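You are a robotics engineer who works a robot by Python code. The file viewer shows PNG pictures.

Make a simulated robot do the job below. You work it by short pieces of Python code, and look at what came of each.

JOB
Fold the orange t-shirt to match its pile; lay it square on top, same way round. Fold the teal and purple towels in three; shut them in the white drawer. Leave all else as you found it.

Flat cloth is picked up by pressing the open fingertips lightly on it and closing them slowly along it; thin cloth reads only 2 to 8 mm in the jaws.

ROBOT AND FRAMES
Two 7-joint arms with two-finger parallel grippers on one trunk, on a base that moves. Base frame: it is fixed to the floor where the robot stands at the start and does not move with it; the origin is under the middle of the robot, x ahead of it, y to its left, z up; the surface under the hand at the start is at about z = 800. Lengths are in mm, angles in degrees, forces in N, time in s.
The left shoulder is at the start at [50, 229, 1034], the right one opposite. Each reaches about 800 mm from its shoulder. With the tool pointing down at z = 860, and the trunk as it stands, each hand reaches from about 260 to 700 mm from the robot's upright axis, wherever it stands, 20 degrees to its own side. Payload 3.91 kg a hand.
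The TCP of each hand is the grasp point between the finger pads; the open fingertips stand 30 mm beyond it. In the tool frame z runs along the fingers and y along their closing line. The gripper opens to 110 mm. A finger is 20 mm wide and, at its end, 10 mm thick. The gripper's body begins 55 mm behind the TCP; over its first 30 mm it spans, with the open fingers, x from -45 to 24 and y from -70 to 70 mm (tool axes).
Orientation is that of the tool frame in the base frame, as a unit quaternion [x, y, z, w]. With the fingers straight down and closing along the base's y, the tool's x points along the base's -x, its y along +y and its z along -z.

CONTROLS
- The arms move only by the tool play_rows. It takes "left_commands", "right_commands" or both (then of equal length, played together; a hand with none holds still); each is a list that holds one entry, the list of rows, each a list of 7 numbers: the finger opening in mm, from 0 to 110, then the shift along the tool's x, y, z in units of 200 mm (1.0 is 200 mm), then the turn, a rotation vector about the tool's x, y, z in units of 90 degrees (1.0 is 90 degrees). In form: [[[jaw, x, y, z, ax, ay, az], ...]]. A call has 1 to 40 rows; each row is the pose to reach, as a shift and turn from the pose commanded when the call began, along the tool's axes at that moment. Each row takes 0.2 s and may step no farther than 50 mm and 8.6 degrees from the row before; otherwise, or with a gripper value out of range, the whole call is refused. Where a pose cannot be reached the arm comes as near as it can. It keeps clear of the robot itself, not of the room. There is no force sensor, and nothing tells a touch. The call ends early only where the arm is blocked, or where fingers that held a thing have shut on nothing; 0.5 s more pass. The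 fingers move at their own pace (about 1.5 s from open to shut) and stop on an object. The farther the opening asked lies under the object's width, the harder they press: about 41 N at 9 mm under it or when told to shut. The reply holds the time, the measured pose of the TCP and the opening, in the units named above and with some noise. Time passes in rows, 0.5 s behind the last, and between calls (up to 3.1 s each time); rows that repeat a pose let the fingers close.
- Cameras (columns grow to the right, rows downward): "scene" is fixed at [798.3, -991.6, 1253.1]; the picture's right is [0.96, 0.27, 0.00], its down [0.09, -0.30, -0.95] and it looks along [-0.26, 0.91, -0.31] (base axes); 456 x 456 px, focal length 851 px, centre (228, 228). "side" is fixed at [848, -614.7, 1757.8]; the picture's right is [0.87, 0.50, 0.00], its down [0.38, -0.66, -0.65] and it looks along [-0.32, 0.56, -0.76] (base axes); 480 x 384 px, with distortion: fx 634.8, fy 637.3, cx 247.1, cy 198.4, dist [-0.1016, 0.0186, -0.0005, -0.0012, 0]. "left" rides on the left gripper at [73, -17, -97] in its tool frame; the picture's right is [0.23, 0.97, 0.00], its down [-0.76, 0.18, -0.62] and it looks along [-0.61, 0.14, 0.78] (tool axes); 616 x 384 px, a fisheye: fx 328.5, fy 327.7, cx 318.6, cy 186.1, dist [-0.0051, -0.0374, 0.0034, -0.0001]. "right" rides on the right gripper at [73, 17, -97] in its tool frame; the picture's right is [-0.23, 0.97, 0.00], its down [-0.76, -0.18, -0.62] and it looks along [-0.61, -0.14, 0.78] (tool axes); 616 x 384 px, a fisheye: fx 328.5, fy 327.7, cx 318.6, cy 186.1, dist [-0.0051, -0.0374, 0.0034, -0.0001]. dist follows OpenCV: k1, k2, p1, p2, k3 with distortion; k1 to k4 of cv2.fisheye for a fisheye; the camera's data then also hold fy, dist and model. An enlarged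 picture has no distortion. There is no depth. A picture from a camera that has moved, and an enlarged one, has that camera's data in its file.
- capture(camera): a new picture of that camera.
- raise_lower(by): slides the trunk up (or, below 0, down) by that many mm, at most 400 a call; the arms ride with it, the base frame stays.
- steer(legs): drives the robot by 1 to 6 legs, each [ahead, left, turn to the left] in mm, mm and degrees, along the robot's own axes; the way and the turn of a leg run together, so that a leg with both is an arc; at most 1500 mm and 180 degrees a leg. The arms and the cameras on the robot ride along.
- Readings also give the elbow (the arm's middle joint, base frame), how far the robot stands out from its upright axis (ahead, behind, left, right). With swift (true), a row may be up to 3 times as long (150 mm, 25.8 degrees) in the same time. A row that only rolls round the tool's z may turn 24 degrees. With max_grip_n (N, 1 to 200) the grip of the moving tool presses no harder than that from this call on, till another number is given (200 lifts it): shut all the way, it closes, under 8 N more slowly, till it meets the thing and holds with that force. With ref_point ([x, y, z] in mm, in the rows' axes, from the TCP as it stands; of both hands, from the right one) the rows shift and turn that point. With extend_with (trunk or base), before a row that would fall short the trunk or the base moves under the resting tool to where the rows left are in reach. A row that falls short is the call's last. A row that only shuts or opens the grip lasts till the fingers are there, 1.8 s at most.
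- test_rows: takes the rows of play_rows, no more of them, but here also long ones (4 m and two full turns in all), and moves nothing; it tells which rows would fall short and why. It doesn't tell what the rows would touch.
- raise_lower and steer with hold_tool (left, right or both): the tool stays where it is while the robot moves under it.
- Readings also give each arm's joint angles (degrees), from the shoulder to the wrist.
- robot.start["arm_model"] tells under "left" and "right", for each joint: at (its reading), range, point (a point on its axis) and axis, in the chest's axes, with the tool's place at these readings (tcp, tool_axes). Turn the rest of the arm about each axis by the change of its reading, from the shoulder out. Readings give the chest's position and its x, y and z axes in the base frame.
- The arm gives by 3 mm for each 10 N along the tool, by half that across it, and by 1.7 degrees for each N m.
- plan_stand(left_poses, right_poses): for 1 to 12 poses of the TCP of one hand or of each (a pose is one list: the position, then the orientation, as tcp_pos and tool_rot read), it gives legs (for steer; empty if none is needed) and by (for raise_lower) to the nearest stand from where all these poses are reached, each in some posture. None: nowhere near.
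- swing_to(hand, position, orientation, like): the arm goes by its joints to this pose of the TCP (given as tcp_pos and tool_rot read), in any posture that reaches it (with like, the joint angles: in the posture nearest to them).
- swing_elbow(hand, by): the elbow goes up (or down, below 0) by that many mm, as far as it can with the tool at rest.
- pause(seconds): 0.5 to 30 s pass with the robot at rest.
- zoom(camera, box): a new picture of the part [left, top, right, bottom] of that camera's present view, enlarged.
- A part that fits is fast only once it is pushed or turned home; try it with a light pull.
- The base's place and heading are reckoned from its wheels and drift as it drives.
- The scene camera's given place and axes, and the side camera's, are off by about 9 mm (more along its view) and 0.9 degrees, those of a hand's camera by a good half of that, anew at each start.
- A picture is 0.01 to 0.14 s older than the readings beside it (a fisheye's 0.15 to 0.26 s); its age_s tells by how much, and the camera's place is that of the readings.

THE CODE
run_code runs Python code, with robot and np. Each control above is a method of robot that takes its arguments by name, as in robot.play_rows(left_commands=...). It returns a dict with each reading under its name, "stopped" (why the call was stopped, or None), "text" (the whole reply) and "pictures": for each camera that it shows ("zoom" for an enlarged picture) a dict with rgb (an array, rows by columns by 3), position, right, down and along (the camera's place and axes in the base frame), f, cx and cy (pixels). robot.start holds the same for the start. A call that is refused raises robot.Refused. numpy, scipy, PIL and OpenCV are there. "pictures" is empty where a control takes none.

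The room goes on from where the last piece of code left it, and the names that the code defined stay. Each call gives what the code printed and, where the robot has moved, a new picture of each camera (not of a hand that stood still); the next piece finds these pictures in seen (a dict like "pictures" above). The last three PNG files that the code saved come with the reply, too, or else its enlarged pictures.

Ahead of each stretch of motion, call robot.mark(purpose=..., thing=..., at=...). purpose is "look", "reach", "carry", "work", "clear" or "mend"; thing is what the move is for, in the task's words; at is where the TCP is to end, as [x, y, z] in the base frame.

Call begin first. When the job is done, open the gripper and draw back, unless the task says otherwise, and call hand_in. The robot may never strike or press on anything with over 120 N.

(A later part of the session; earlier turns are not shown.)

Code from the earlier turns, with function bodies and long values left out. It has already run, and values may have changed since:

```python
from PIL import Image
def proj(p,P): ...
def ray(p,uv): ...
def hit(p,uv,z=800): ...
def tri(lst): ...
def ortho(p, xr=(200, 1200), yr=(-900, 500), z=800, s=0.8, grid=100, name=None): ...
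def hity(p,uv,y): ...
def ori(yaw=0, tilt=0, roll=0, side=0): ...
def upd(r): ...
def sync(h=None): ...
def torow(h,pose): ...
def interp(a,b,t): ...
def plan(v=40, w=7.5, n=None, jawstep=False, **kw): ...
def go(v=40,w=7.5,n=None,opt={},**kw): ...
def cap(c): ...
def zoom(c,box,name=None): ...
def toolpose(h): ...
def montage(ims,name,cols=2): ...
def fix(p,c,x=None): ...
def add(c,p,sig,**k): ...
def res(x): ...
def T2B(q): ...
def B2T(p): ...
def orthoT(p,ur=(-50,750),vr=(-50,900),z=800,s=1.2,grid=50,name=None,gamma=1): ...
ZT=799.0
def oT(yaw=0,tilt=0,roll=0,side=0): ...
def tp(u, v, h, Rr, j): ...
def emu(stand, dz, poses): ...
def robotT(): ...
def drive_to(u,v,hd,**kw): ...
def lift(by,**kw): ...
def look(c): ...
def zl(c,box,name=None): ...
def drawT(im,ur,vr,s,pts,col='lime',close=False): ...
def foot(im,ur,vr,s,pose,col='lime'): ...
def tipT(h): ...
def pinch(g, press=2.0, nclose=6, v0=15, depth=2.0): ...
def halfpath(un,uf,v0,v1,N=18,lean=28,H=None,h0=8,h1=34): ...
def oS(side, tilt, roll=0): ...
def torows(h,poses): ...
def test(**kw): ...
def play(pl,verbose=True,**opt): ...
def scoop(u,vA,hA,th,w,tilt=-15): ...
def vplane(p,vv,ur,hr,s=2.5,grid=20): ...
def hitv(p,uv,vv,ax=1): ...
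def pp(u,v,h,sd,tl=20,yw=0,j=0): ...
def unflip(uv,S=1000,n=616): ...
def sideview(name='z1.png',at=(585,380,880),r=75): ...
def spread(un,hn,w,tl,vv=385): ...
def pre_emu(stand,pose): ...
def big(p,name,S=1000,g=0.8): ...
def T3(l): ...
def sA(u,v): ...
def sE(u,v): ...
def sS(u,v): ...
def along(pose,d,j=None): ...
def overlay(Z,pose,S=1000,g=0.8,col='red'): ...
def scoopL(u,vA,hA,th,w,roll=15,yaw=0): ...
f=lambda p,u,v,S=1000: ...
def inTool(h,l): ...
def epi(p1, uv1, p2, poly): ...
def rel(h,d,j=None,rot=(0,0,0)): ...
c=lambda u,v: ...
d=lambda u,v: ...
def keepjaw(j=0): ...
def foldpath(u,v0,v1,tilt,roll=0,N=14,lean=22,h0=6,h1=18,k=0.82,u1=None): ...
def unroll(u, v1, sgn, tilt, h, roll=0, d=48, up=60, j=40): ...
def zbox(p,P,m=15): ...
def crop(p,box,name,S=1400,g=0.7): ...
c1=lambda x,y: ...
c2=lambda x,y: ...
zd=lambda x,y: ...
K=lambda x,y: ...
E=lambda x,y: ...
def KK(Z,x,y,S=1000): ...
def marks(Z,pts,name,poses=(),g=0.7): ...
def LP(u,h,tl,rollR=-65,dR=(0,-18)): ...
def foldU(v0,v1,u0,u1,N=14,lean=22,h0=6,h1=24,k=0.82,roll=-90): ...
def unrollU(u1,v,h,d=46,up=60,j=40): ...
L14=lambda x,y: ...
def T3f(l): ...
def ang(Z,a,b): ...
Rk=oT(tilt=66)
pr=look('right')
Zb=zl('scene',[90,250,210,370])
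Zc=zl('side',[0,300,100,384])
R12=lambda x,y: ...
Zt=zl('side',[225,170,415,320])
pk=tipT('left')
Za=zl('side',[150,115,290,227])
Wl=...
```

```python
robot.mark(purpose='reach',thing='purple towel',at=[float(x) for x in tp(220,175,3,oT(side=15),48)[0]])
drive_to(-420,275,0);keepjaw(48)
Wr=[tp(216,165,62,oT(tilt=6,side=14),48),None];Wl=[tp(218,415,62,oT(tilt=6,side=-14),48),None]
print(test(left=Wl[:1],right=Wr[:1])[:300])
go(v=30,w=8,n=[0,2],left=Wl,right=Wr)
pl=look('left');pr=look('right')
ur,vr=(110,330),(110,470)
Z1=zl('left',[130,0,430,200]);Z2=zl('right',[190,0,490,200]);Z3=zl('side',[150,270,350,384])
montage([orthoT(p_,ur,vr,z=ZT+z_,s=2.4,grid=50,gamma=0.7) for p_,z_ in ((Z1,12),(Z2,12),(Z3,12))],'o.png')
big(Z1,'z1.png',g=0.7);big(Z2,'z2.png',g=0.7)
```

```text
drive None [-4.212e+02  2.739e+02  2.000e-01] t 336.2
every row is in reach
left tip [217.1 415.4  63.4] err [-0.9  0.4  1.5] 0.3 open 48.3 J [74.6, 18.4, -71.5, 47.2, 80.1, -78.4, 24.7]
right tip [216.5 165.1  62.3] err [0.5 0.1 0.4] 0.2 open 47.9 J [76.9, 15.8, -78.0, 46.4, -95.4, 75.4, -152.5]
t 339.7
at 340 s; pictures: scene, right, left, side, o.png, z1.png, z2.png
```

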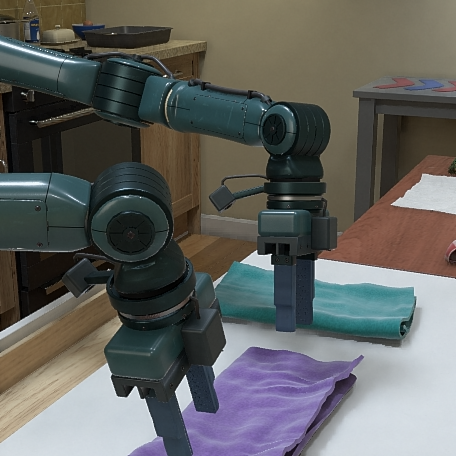

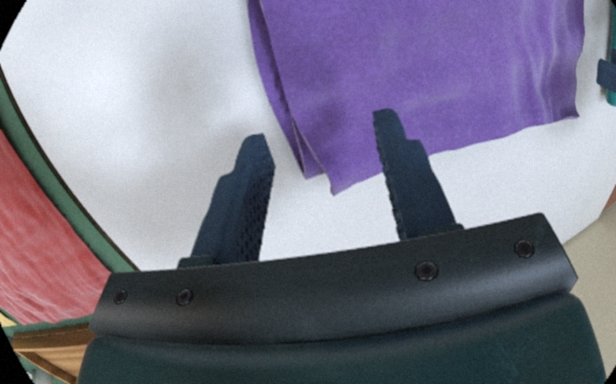

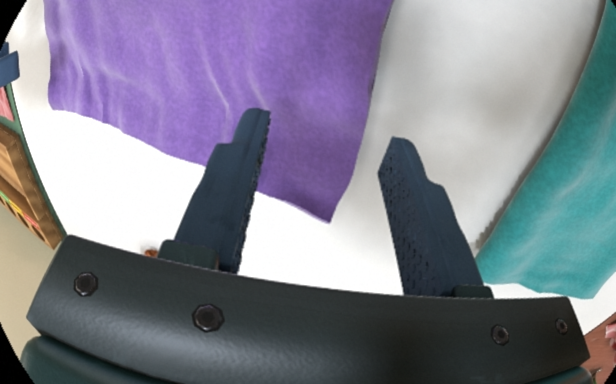

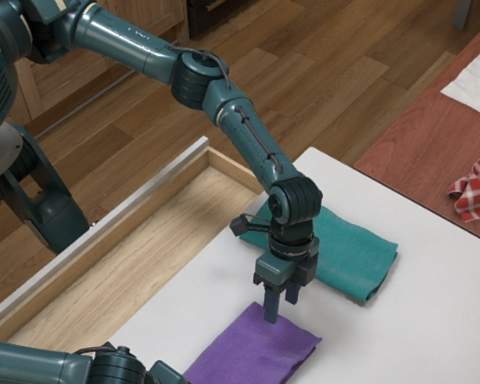

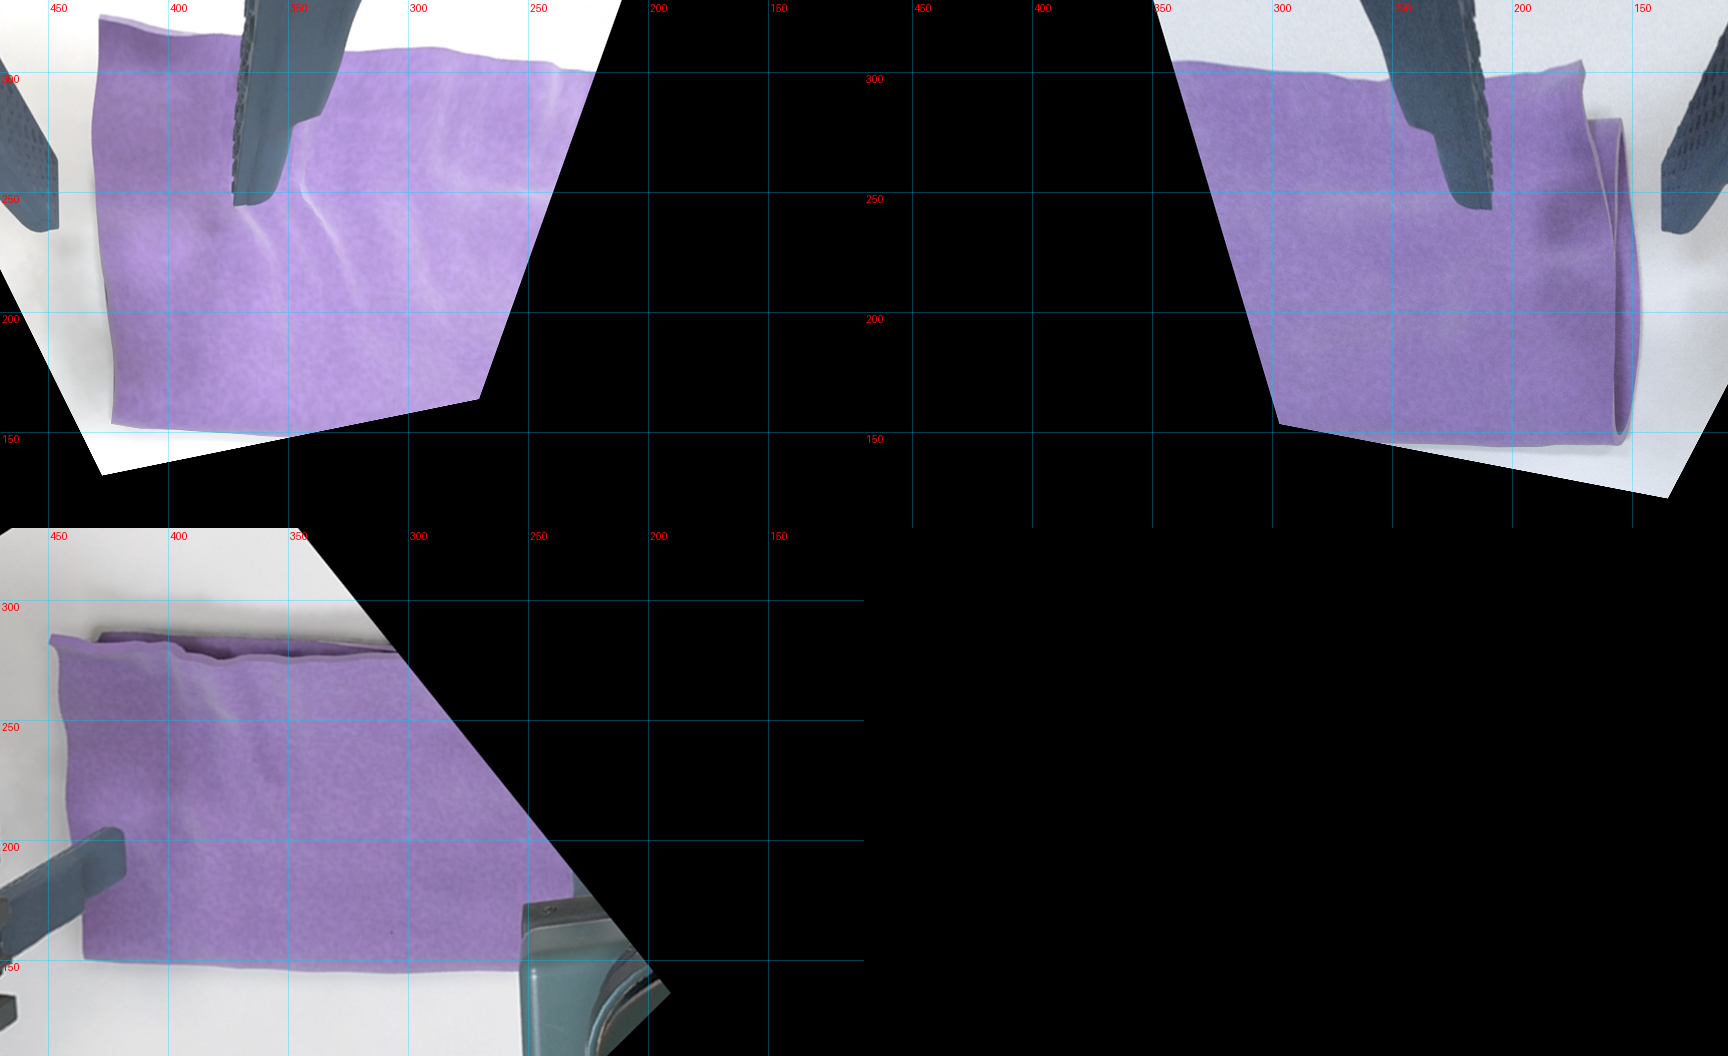

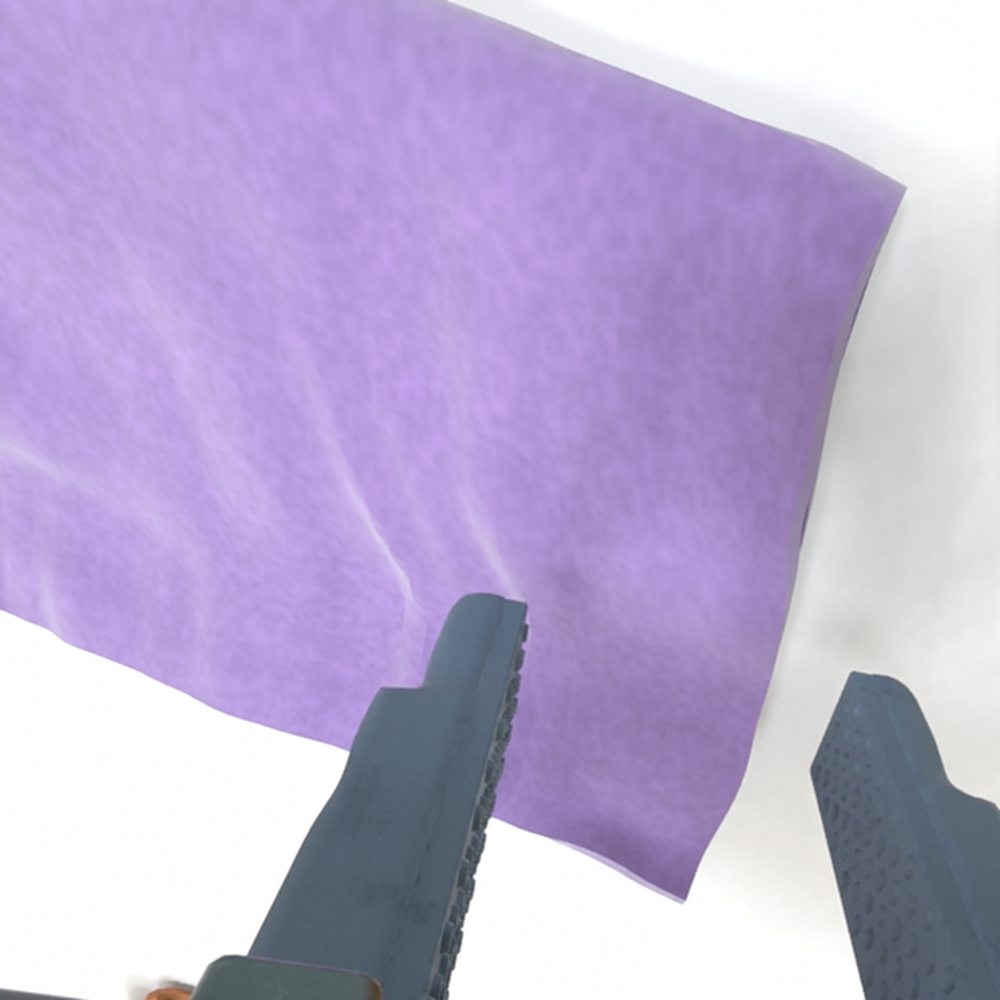

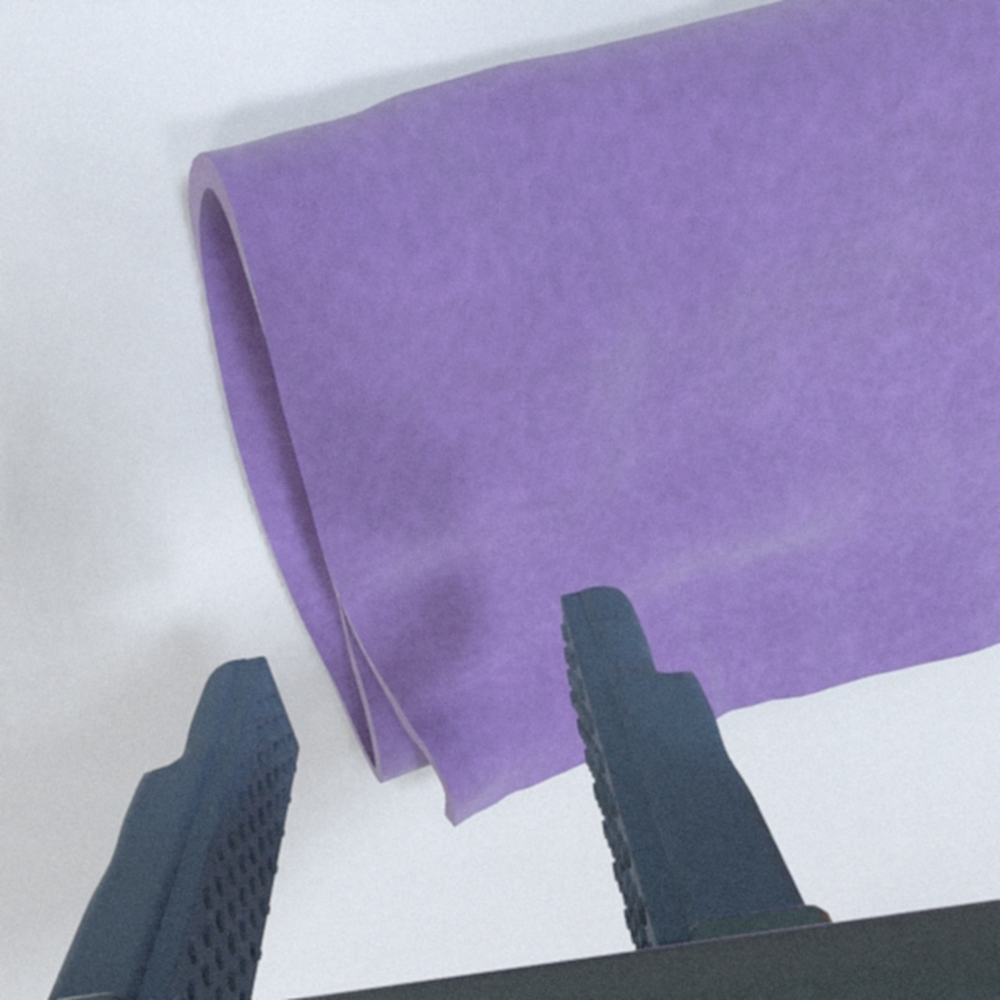

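```python
def sc(s,u,vB,hO,th,w,tilt=5,j=None):
    Rr=oT(tilt=tilt,side=s*th);t_=np.radians(th)
    return tp(u,vB-s*w/2*np.cos(t_),hO+(w/2+7)*np.sin(t_)+9*np.sin(np.radians(tilt)),Rr,w if j is None else j)
vBr,vBl=191,386
A_=sc(1,219,vBr,-2.5,11,49);B_=sc(-1,220,vBl,-0.5,12,46)
print(test(right=[A_],left=[B_])[:200])
up=lambda P,d:(P[0]+[0,0,d],P[1],P[2])
go(v=[18,5],right=[up(A_,14),A_],left=[up(B_,14),B_])
Z1=zl('left',[200,0,440,240]);Z2=zl('right',[190,0,430,240])
montage([Image.fromarray((255*(z_['rgb']/255.)**0.6).astype(np.uint8)).resize((800,800)) for z_ in (Z1,Z2)],'m.png')
```

```text
every row is in reach
right tip [219.7 166.9   7.3] err [ 0.7 -0.1  3. ] 0.2 open 47.9 J [73.7, 8.9, -80.1, 34.0, -96.8, 71.8, -157.2]
left tip [219.4 409.3  10.3] err [-0.6  1.   3.7] 0.3 open 45.1 J [71.2, 12.7, -72.1, 37.1, 77.9, -74.1, 20.2]
t 341.2
at 341 s; pictures: scene, right, left, side, m.png
```

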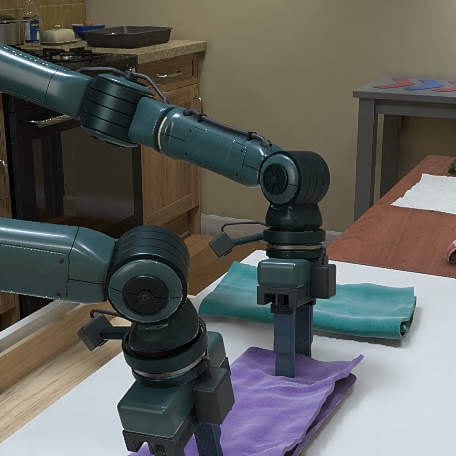

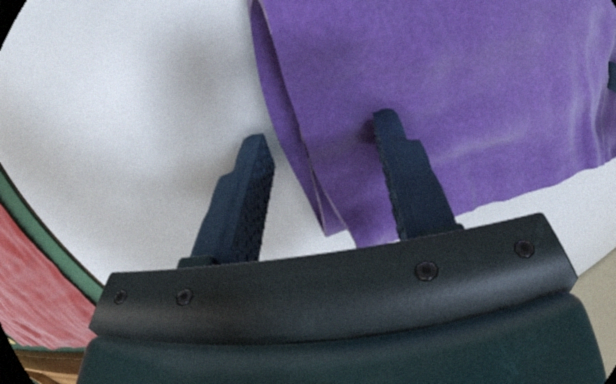

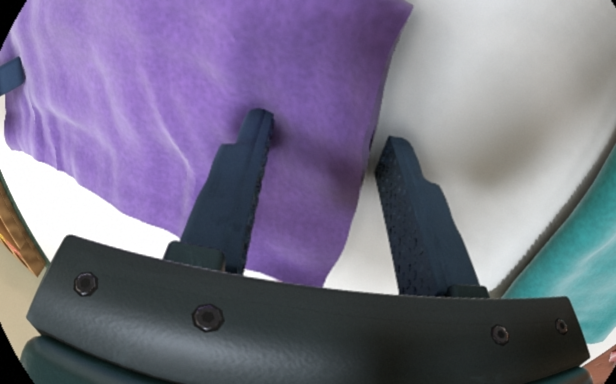

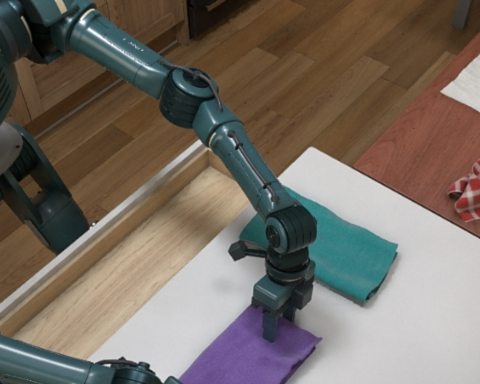

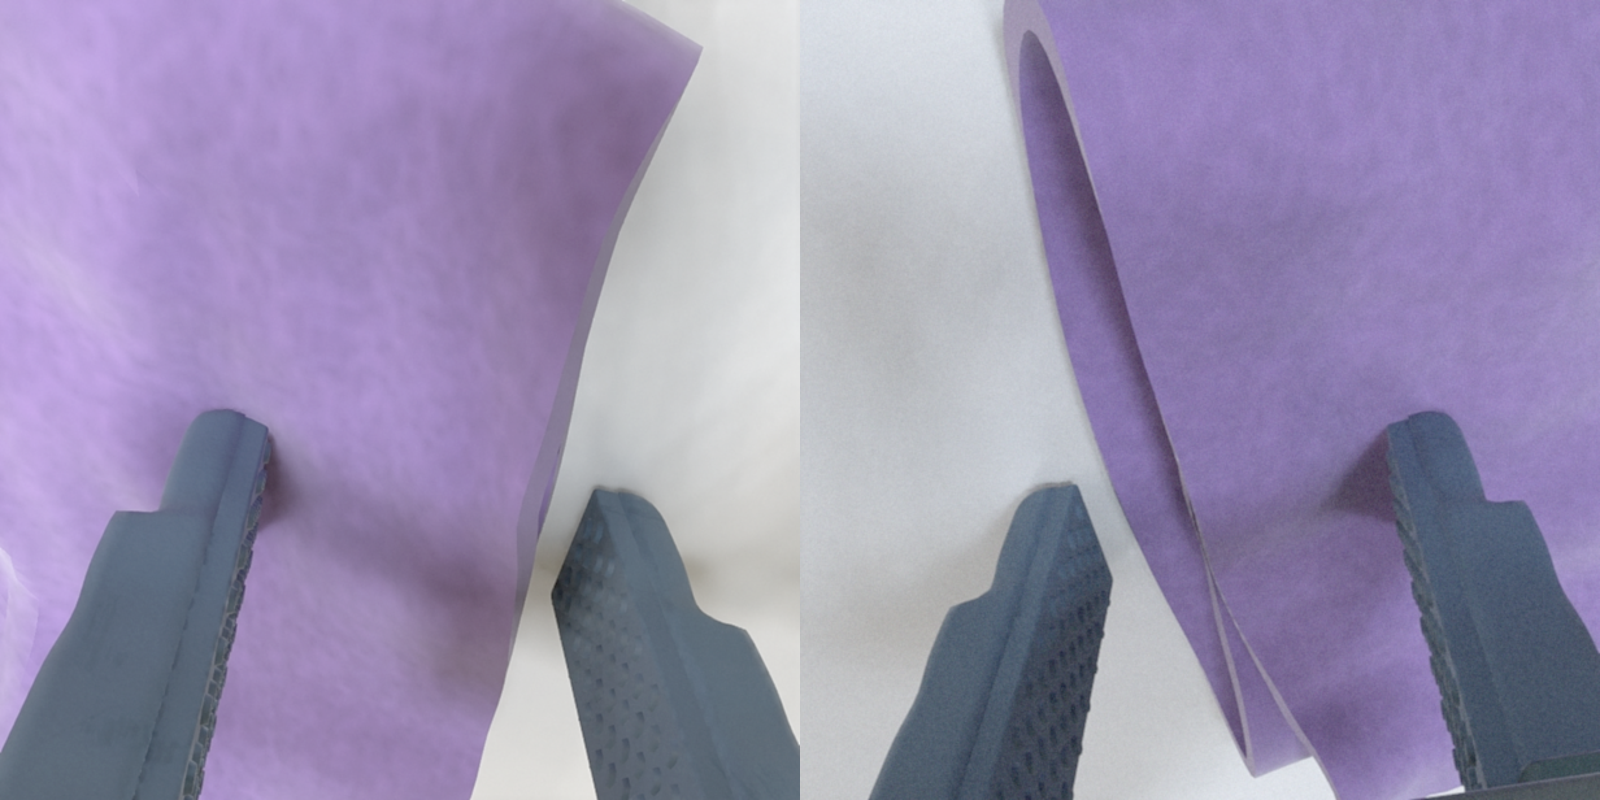

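```python
sch=[(39,12),(30,14),(22,18),(15,23)]
Wr=[sc(1,219,vBr,-2.0,th,w) for w,th in sch]+[sc(1,219,vBr,-1.5,25,11,j=0),None]
Wl=[sc(-1,220,vBl,0.5,th,w) for w,th in sch]+[sc(-1,220,vBl,1.0,25,11,j=0),None]
go(v=10,w=4,n=[1,1,1,1,1,2],right=Wr,left=Wl,opt=dict(max_grip_n=22))
Z1=zl('left',[200,0,440,240]);Z2=zl('right',[190,0,430,240])
montage([Image.fromarray((255*(z_['rgb']/255.)**0.6).astype(np.uint8)).resize((800,800)) for z_ in (Z1,Z2)],'m.png')
Z4=zl('scene',[130,320,380,456]);big(Z4,'z4.png',g=0.7)
```

```text
right tip [219.8 186.8   7.3] err [0.7 0.6 2.6] 0.5 open 7.3 J [70.2, 11.0, -72.4, 33.0, -88.5, 68.3, -166.7]
left tip [219.3 389.4  11.9] err [-0.9 -1.2  4.7] 0.5 open 8.0 J [68.2, 13.4, -64.3, 34.4, 85.5, -72.0, 11.2]
t 343.6
at 344 s; pictures: scene, right, left, side, m.png, z4.png
```

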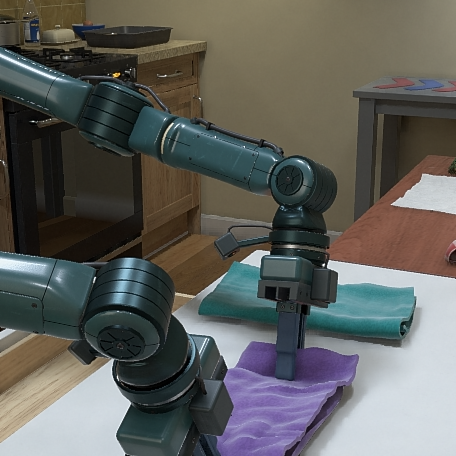

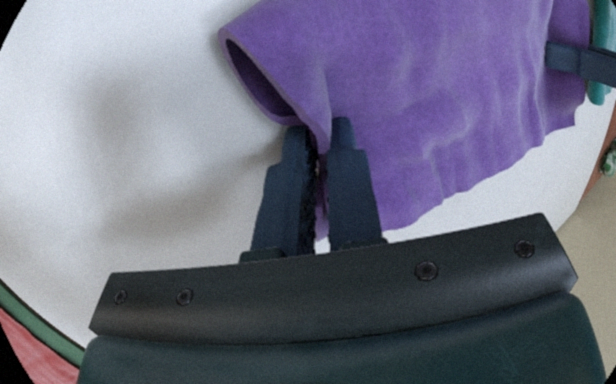

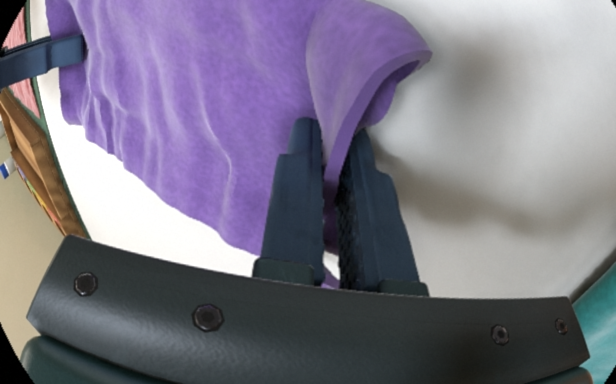

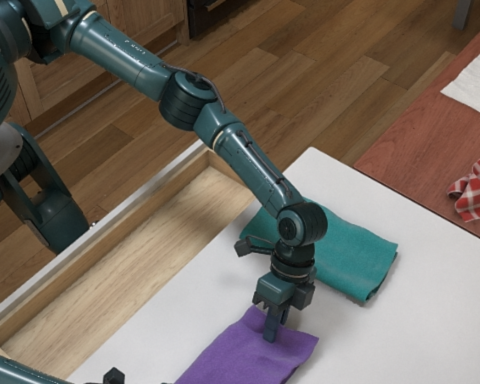

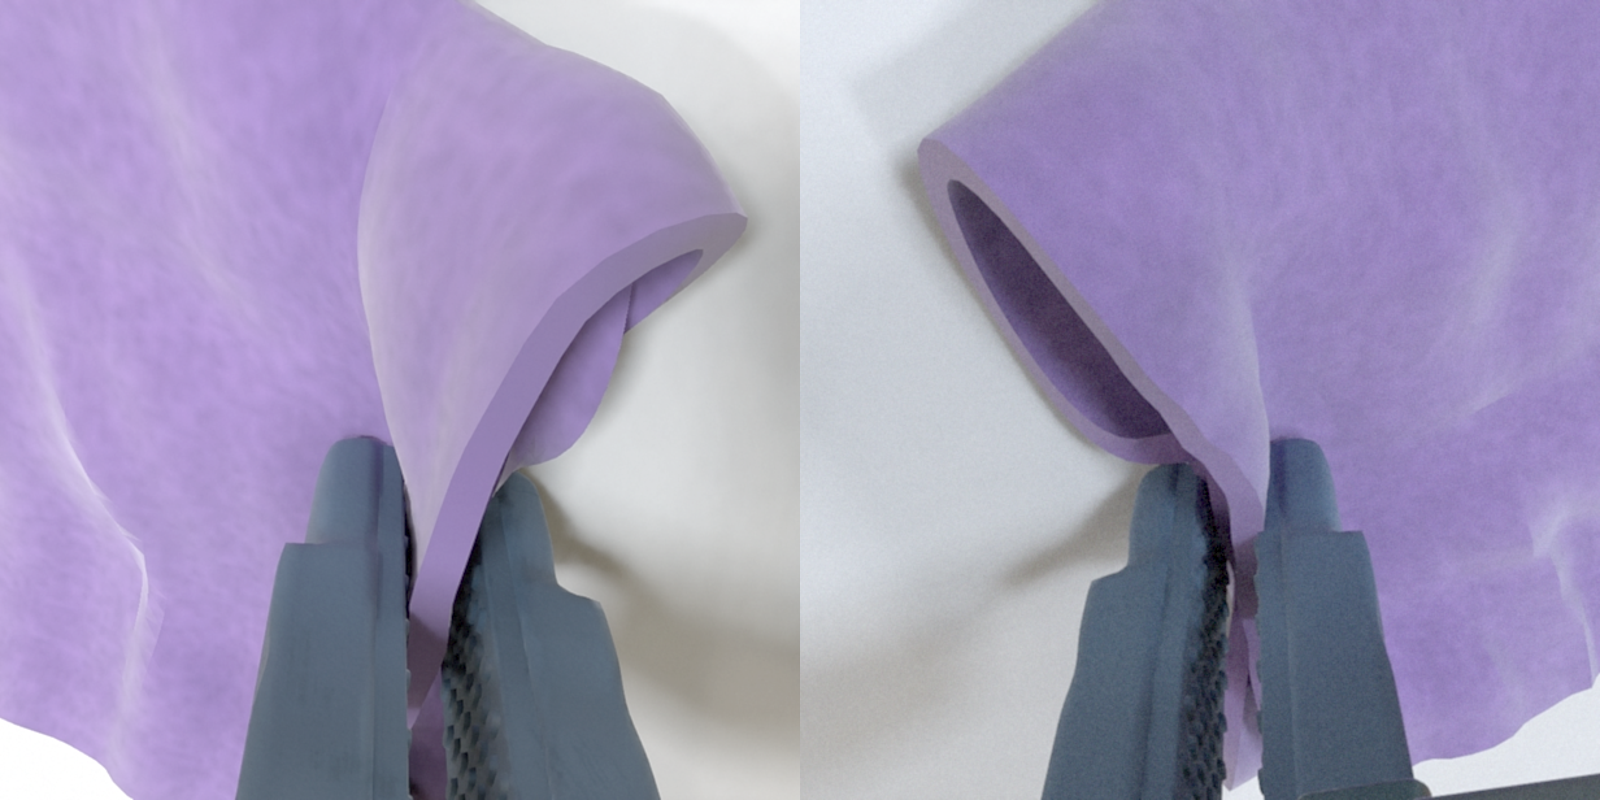

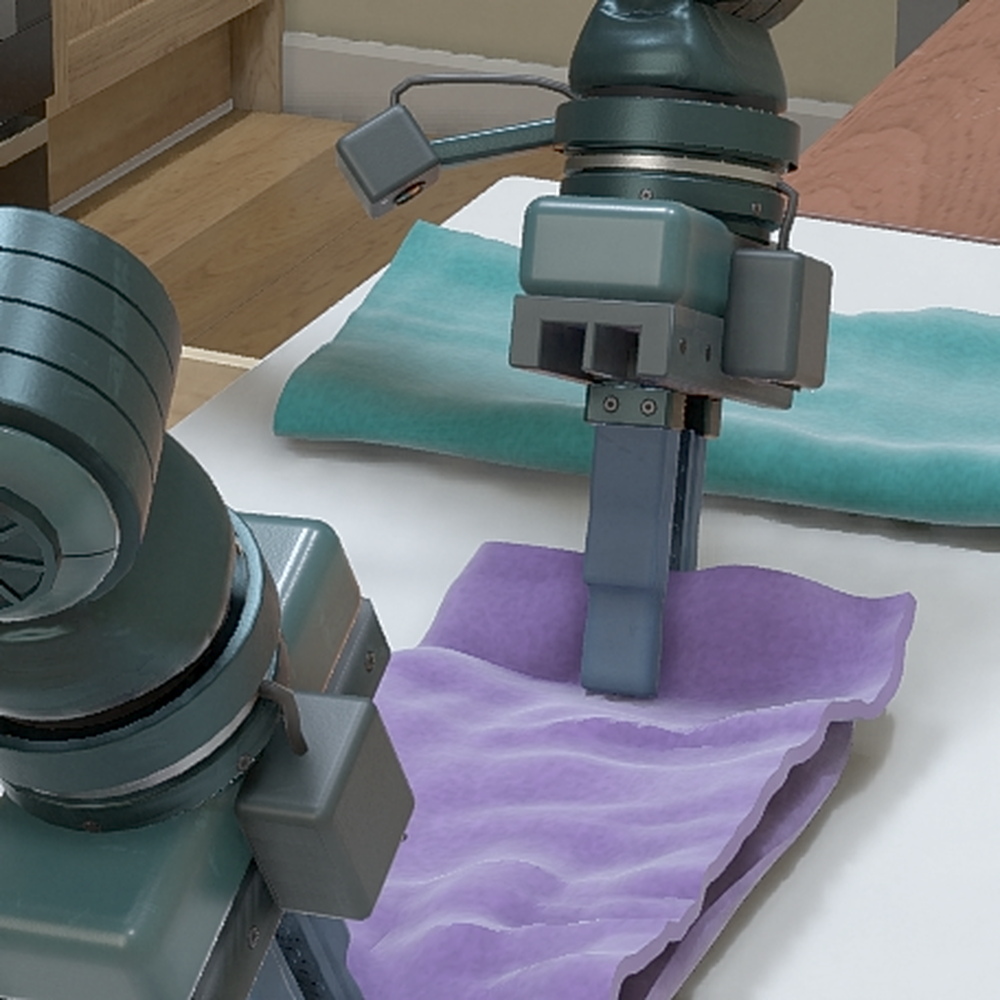

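```python
robot.mark(purpose='carry',thing='purple towel',at=[float(x) for x in tp(-105,150,-100,oT(side=15),0)[0]])
Wr=[tp(216,186,25,oT(tilt=5,side=25),0),tp(185,183,62,oT(tilt=3,side=27),0),None]
Wl=[tp(217,390,27,oT(tilt=5,side=-25),0),tp(186,388,63,oT(tilt=3,side=-27),0),None]
go(v=[10,16,10],n=[0,0,2],right=Wr,left=Wl)
Z1=zl('left',[100,0,480,280]);Z2=zl('right',[160,0,540,280])
montage([Image.fromarray((255*(z_['rgb']/255.)**0.6).astype(np.uint8)).resize((800,800)) for z_ in (Z1,Z2)],'m.png')
Z4=zl('scene',[90,290,350,456]);big(Z4,'z4.png',g=0.7)
Z3=zl('side',[130,240,330,384]);big(Z3,'z3.png',g=0.7)
```

```text
right tip [185.4 182.7  62.1] err [ 0.4 -0.3  0.1] 0.3 open 6.3 J [71.5, 22.4, -72.1, 55.7, -87.6, 73.3, -153.4]
left tip [185.6 388.2  63.9] err [-0.5  0.3  0.9] 0.2 open 6.6 J [68.6, 23.9, -65.4, 56.5, 88.1, -76.5, 24.8]
t 345.4
at 346 s; pictures: scene, right, left, side, m.png, z4.png, z3.png
```

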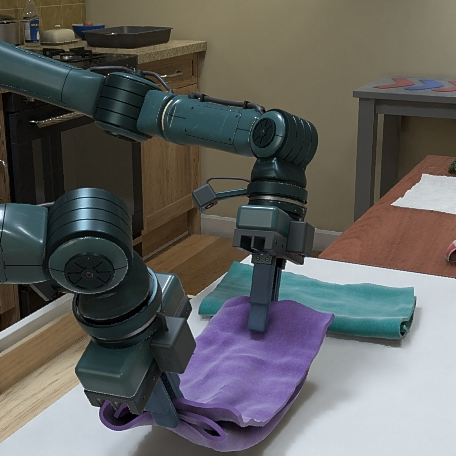

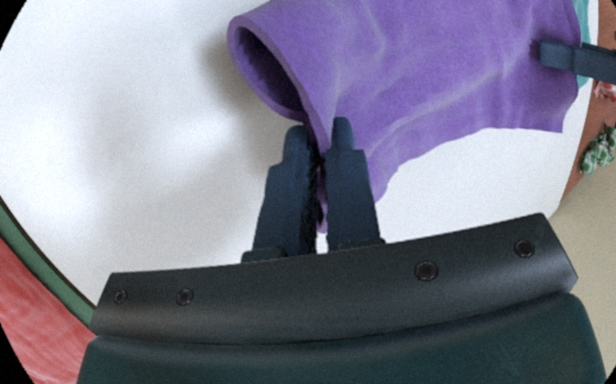

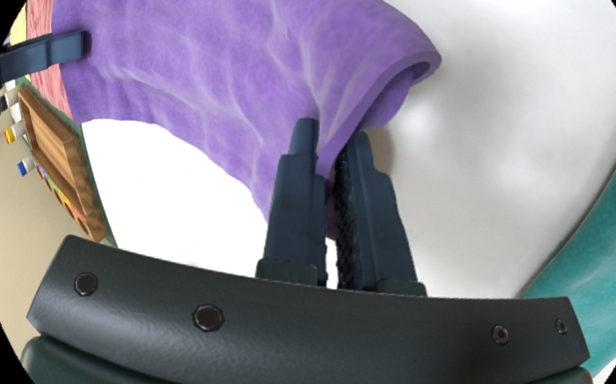

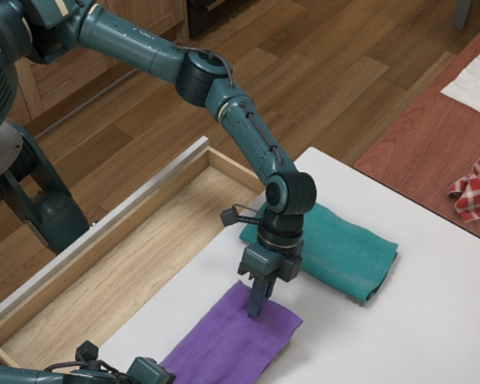

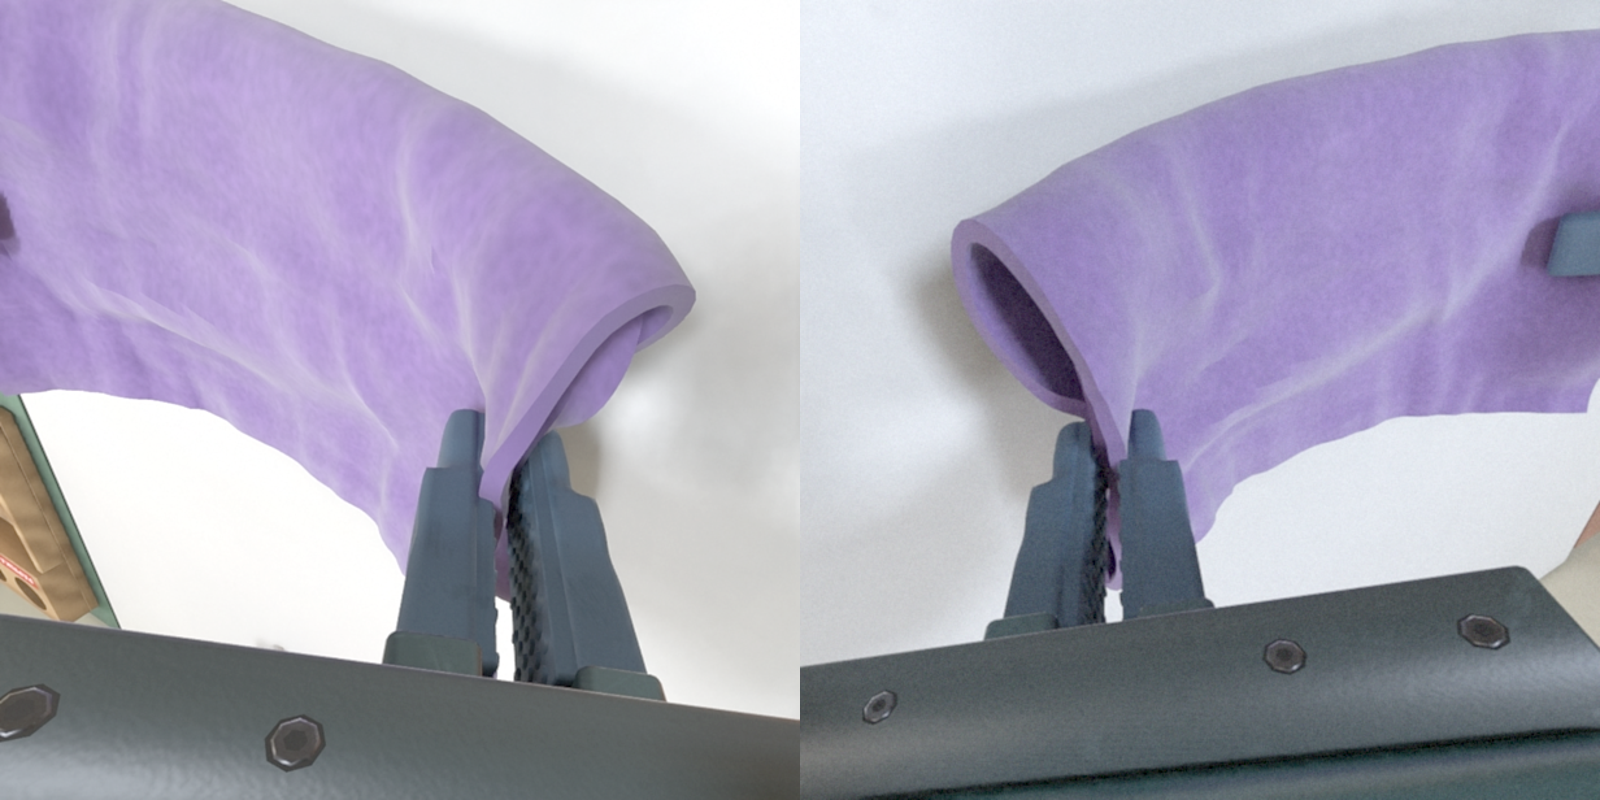

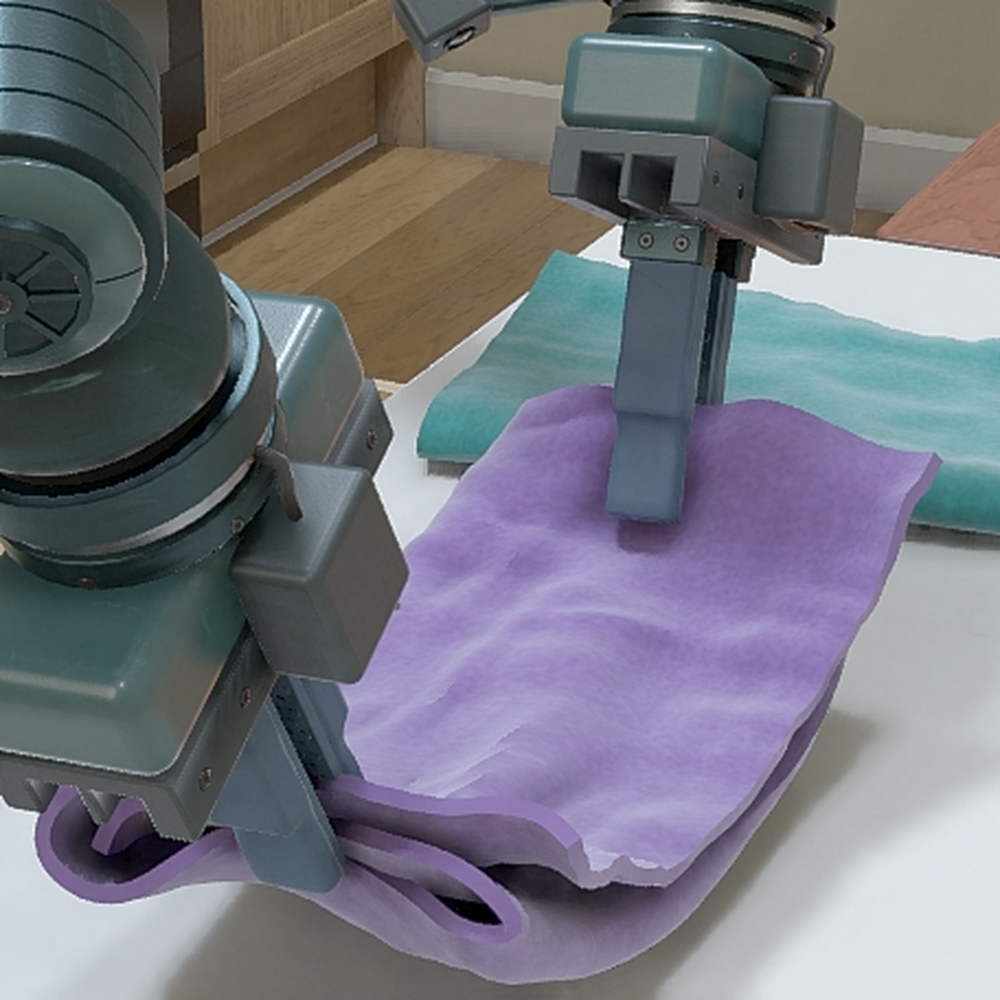

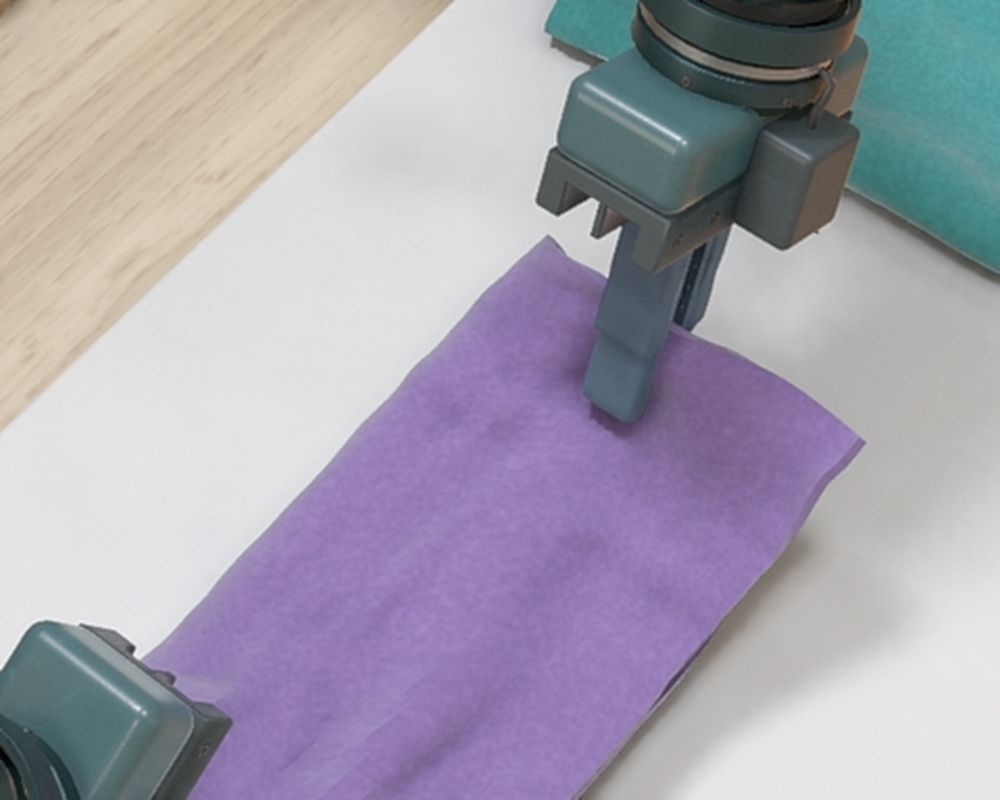

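```python
def two(u,vc,h,d,th,tl=0,j=0,dh=2): return tp(u,vc-d/2,h,oT(tilt=tl,side=th),j),tp(u,vc+d/2,h+dh,oT(tilt=tl,side=-th),j)
path=[two(60,275,72,211,26),two(-60,263,66,213,22),two(-100,260,25,213,18),two(-103,260,-45,213,14),two(-103,260,-88,213,12)]
Wr=[q[0] for q in path];Wl=[q[1] for q in path]
print(test(right=Wr,left=Wl)[:300])
go(v=[28,28,20,22,14,10],n=[0]*5+[2],right=Wr+[None],left=Wl+[None])
pl=look('left');pr=look('right');Z3=zl('side',[0,200,230,384]);big(Z3,'z3.png',g=0.8)
ur,vr=(-240,20),(60,460)
montage([orthoT(p_,ur,vr,z=ZT+z_,s=2,grid=50,gamma=0.7) for p_,z_ in ((pl,-112),(pr,-112),(Z3,-100))],'o.png')
```

```text
every row is in reach
right tip [-102.5  153.5  -88.4] err [ 0.5 -0.2 -0.4] 0.3 open 6.3 J [48.1, 46.4, -88.4, 115.1, -125.0, 65.6, -108.5]
left tip [-103.5  366.6  -85.6] err [-0.5  0.4  0.4] 0.3 open 6.6 J [45.1, 41.4, -84.6, 114.4, 52.6, -69.8, 73.5]
t 350.5
at 351 s; pictures: scene, right, left, side, z3.png, o.png
```

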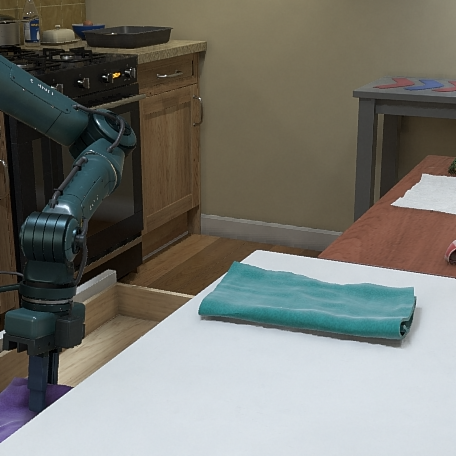

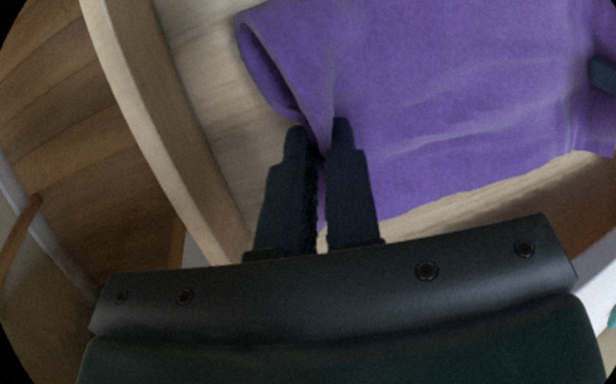

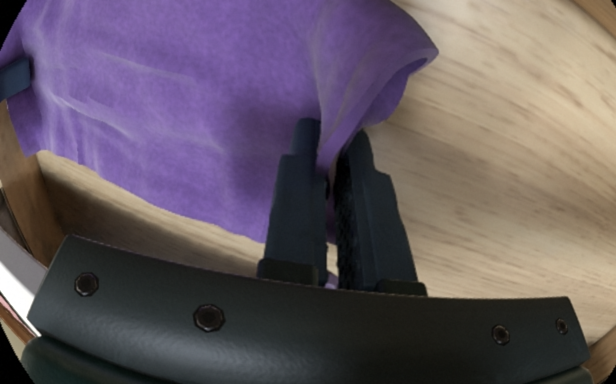

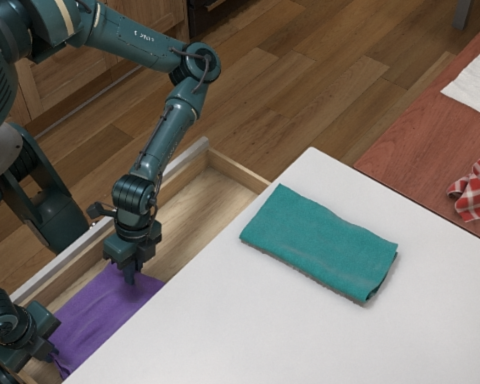

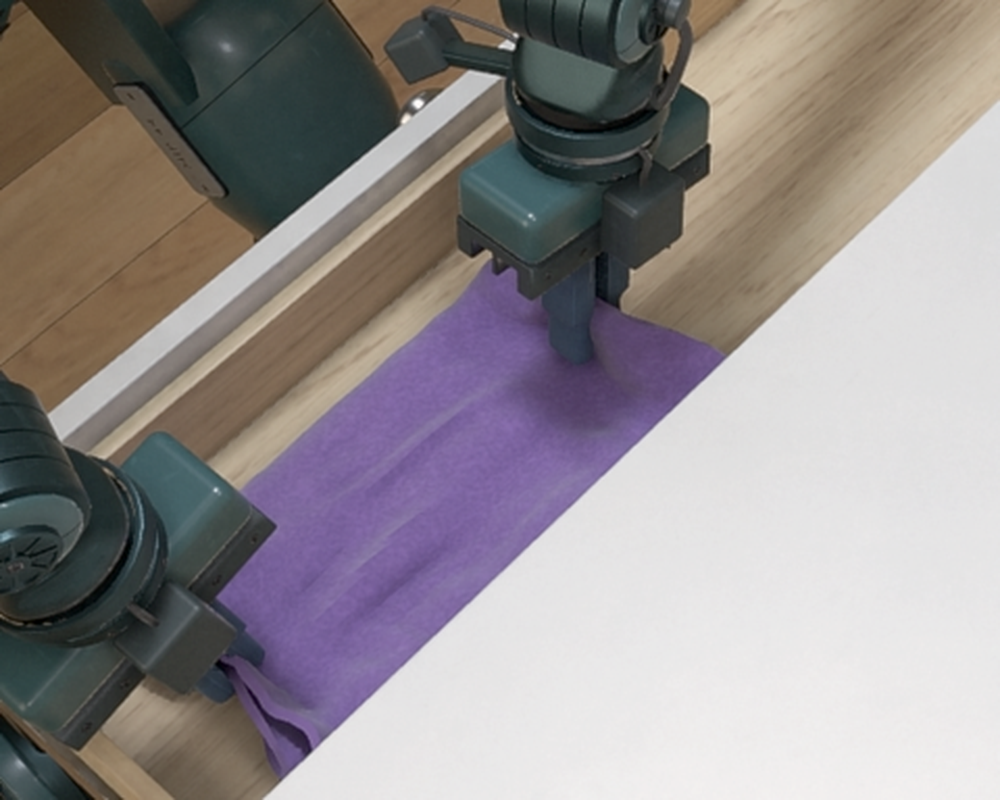

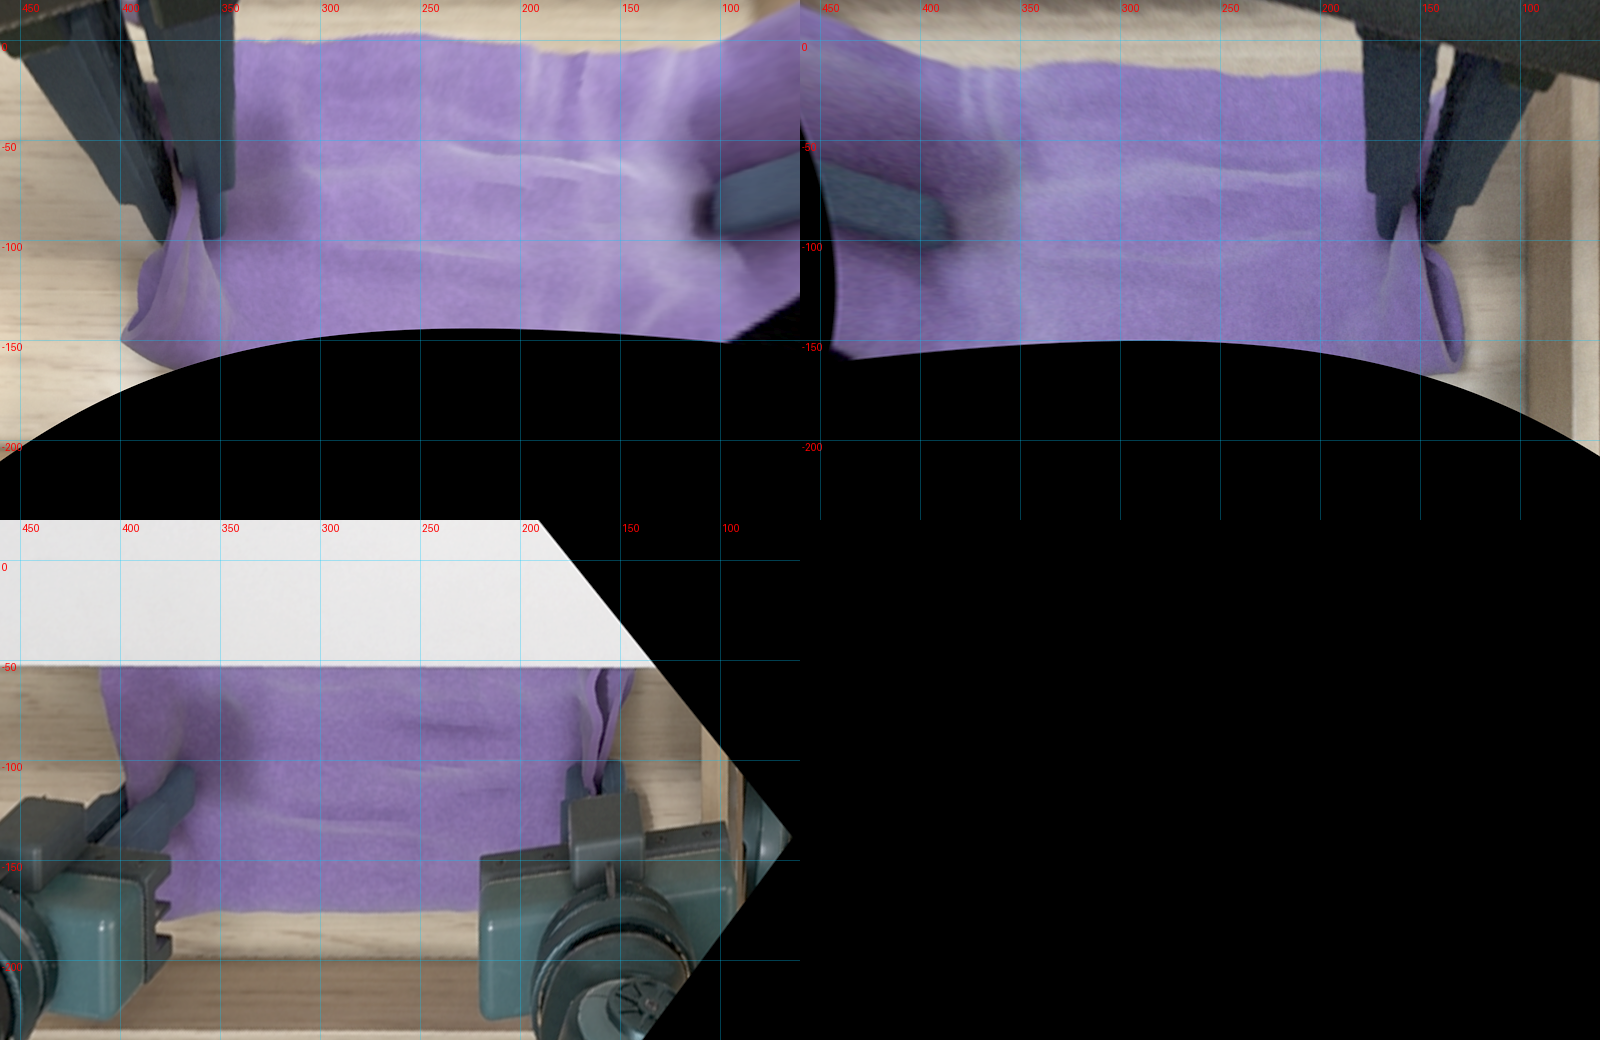

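```python
q0=two(-103,260,-100,211,8);q1=two(-103,260,-99,217,5,j=26);q2=two(-103,260,-88,232,2,j=24);q3=two(-103,260,-20,232,2,j=30)
go(v=8,right=[q0[0]],left=[q0[1]])
robot.mark(purpose='clear',thing='purple towel',at=[float(x) for x in q3[0][0]])
go(v=[8,7,22,10],n=[3,0,0,2],right=[q1[0],q2[0],q3[0],None],left=[q1[1],q2[1],q3[1],None],opt=dict(max_grip_n=200))
pl=look('left');pr=look('right');Z3=zl('side',[0,200,230,384]);big(Z3,'z3.png',g=0.8)
Z1=zl('left',[60,0,460,200]);Z2=zl('right',[180,0,580,200])
montage([Image.fromarray((255*(z_['rgb']/255.)**0.6).astype(np.uint8)).resize((800,800)) for z_ in (Z1,Z2)],'m.png')
```

```text
right tip [-102.   154.5  -98.4] err [ 1.  -0.1  1.6] 0.2 open 5.9 J [48.2, 43.1, -89.6, 113.3, -127.8, 69.5, -105.5]
left tip [-103.8  365.4  -96. ] err [-0.9  0.1  2. ] 0.3 open 6.6 J [45.3, 38.1, -86.1, 112.3, 50.0, -73.7, 75.7]
t 351.4
right tip [-102.4  143.6  -20.2] err [ 0.5 -0.6 -0.2] 0.2 open 28.7 J [56.3, 44.0, -86.4, 123.2, -120.8, 84.4, -100.6]
left tip [-103.8  376.4  -17.4] err [-0.7  0.5  0.6] 0.1 open 29.0 J [53.4, 37.8, -83.0, 121.4, 57.5, -89.3, 81.4]
t 353.7
at 354 s; pictures: scene, right, left, side, z3.png, m.png
```

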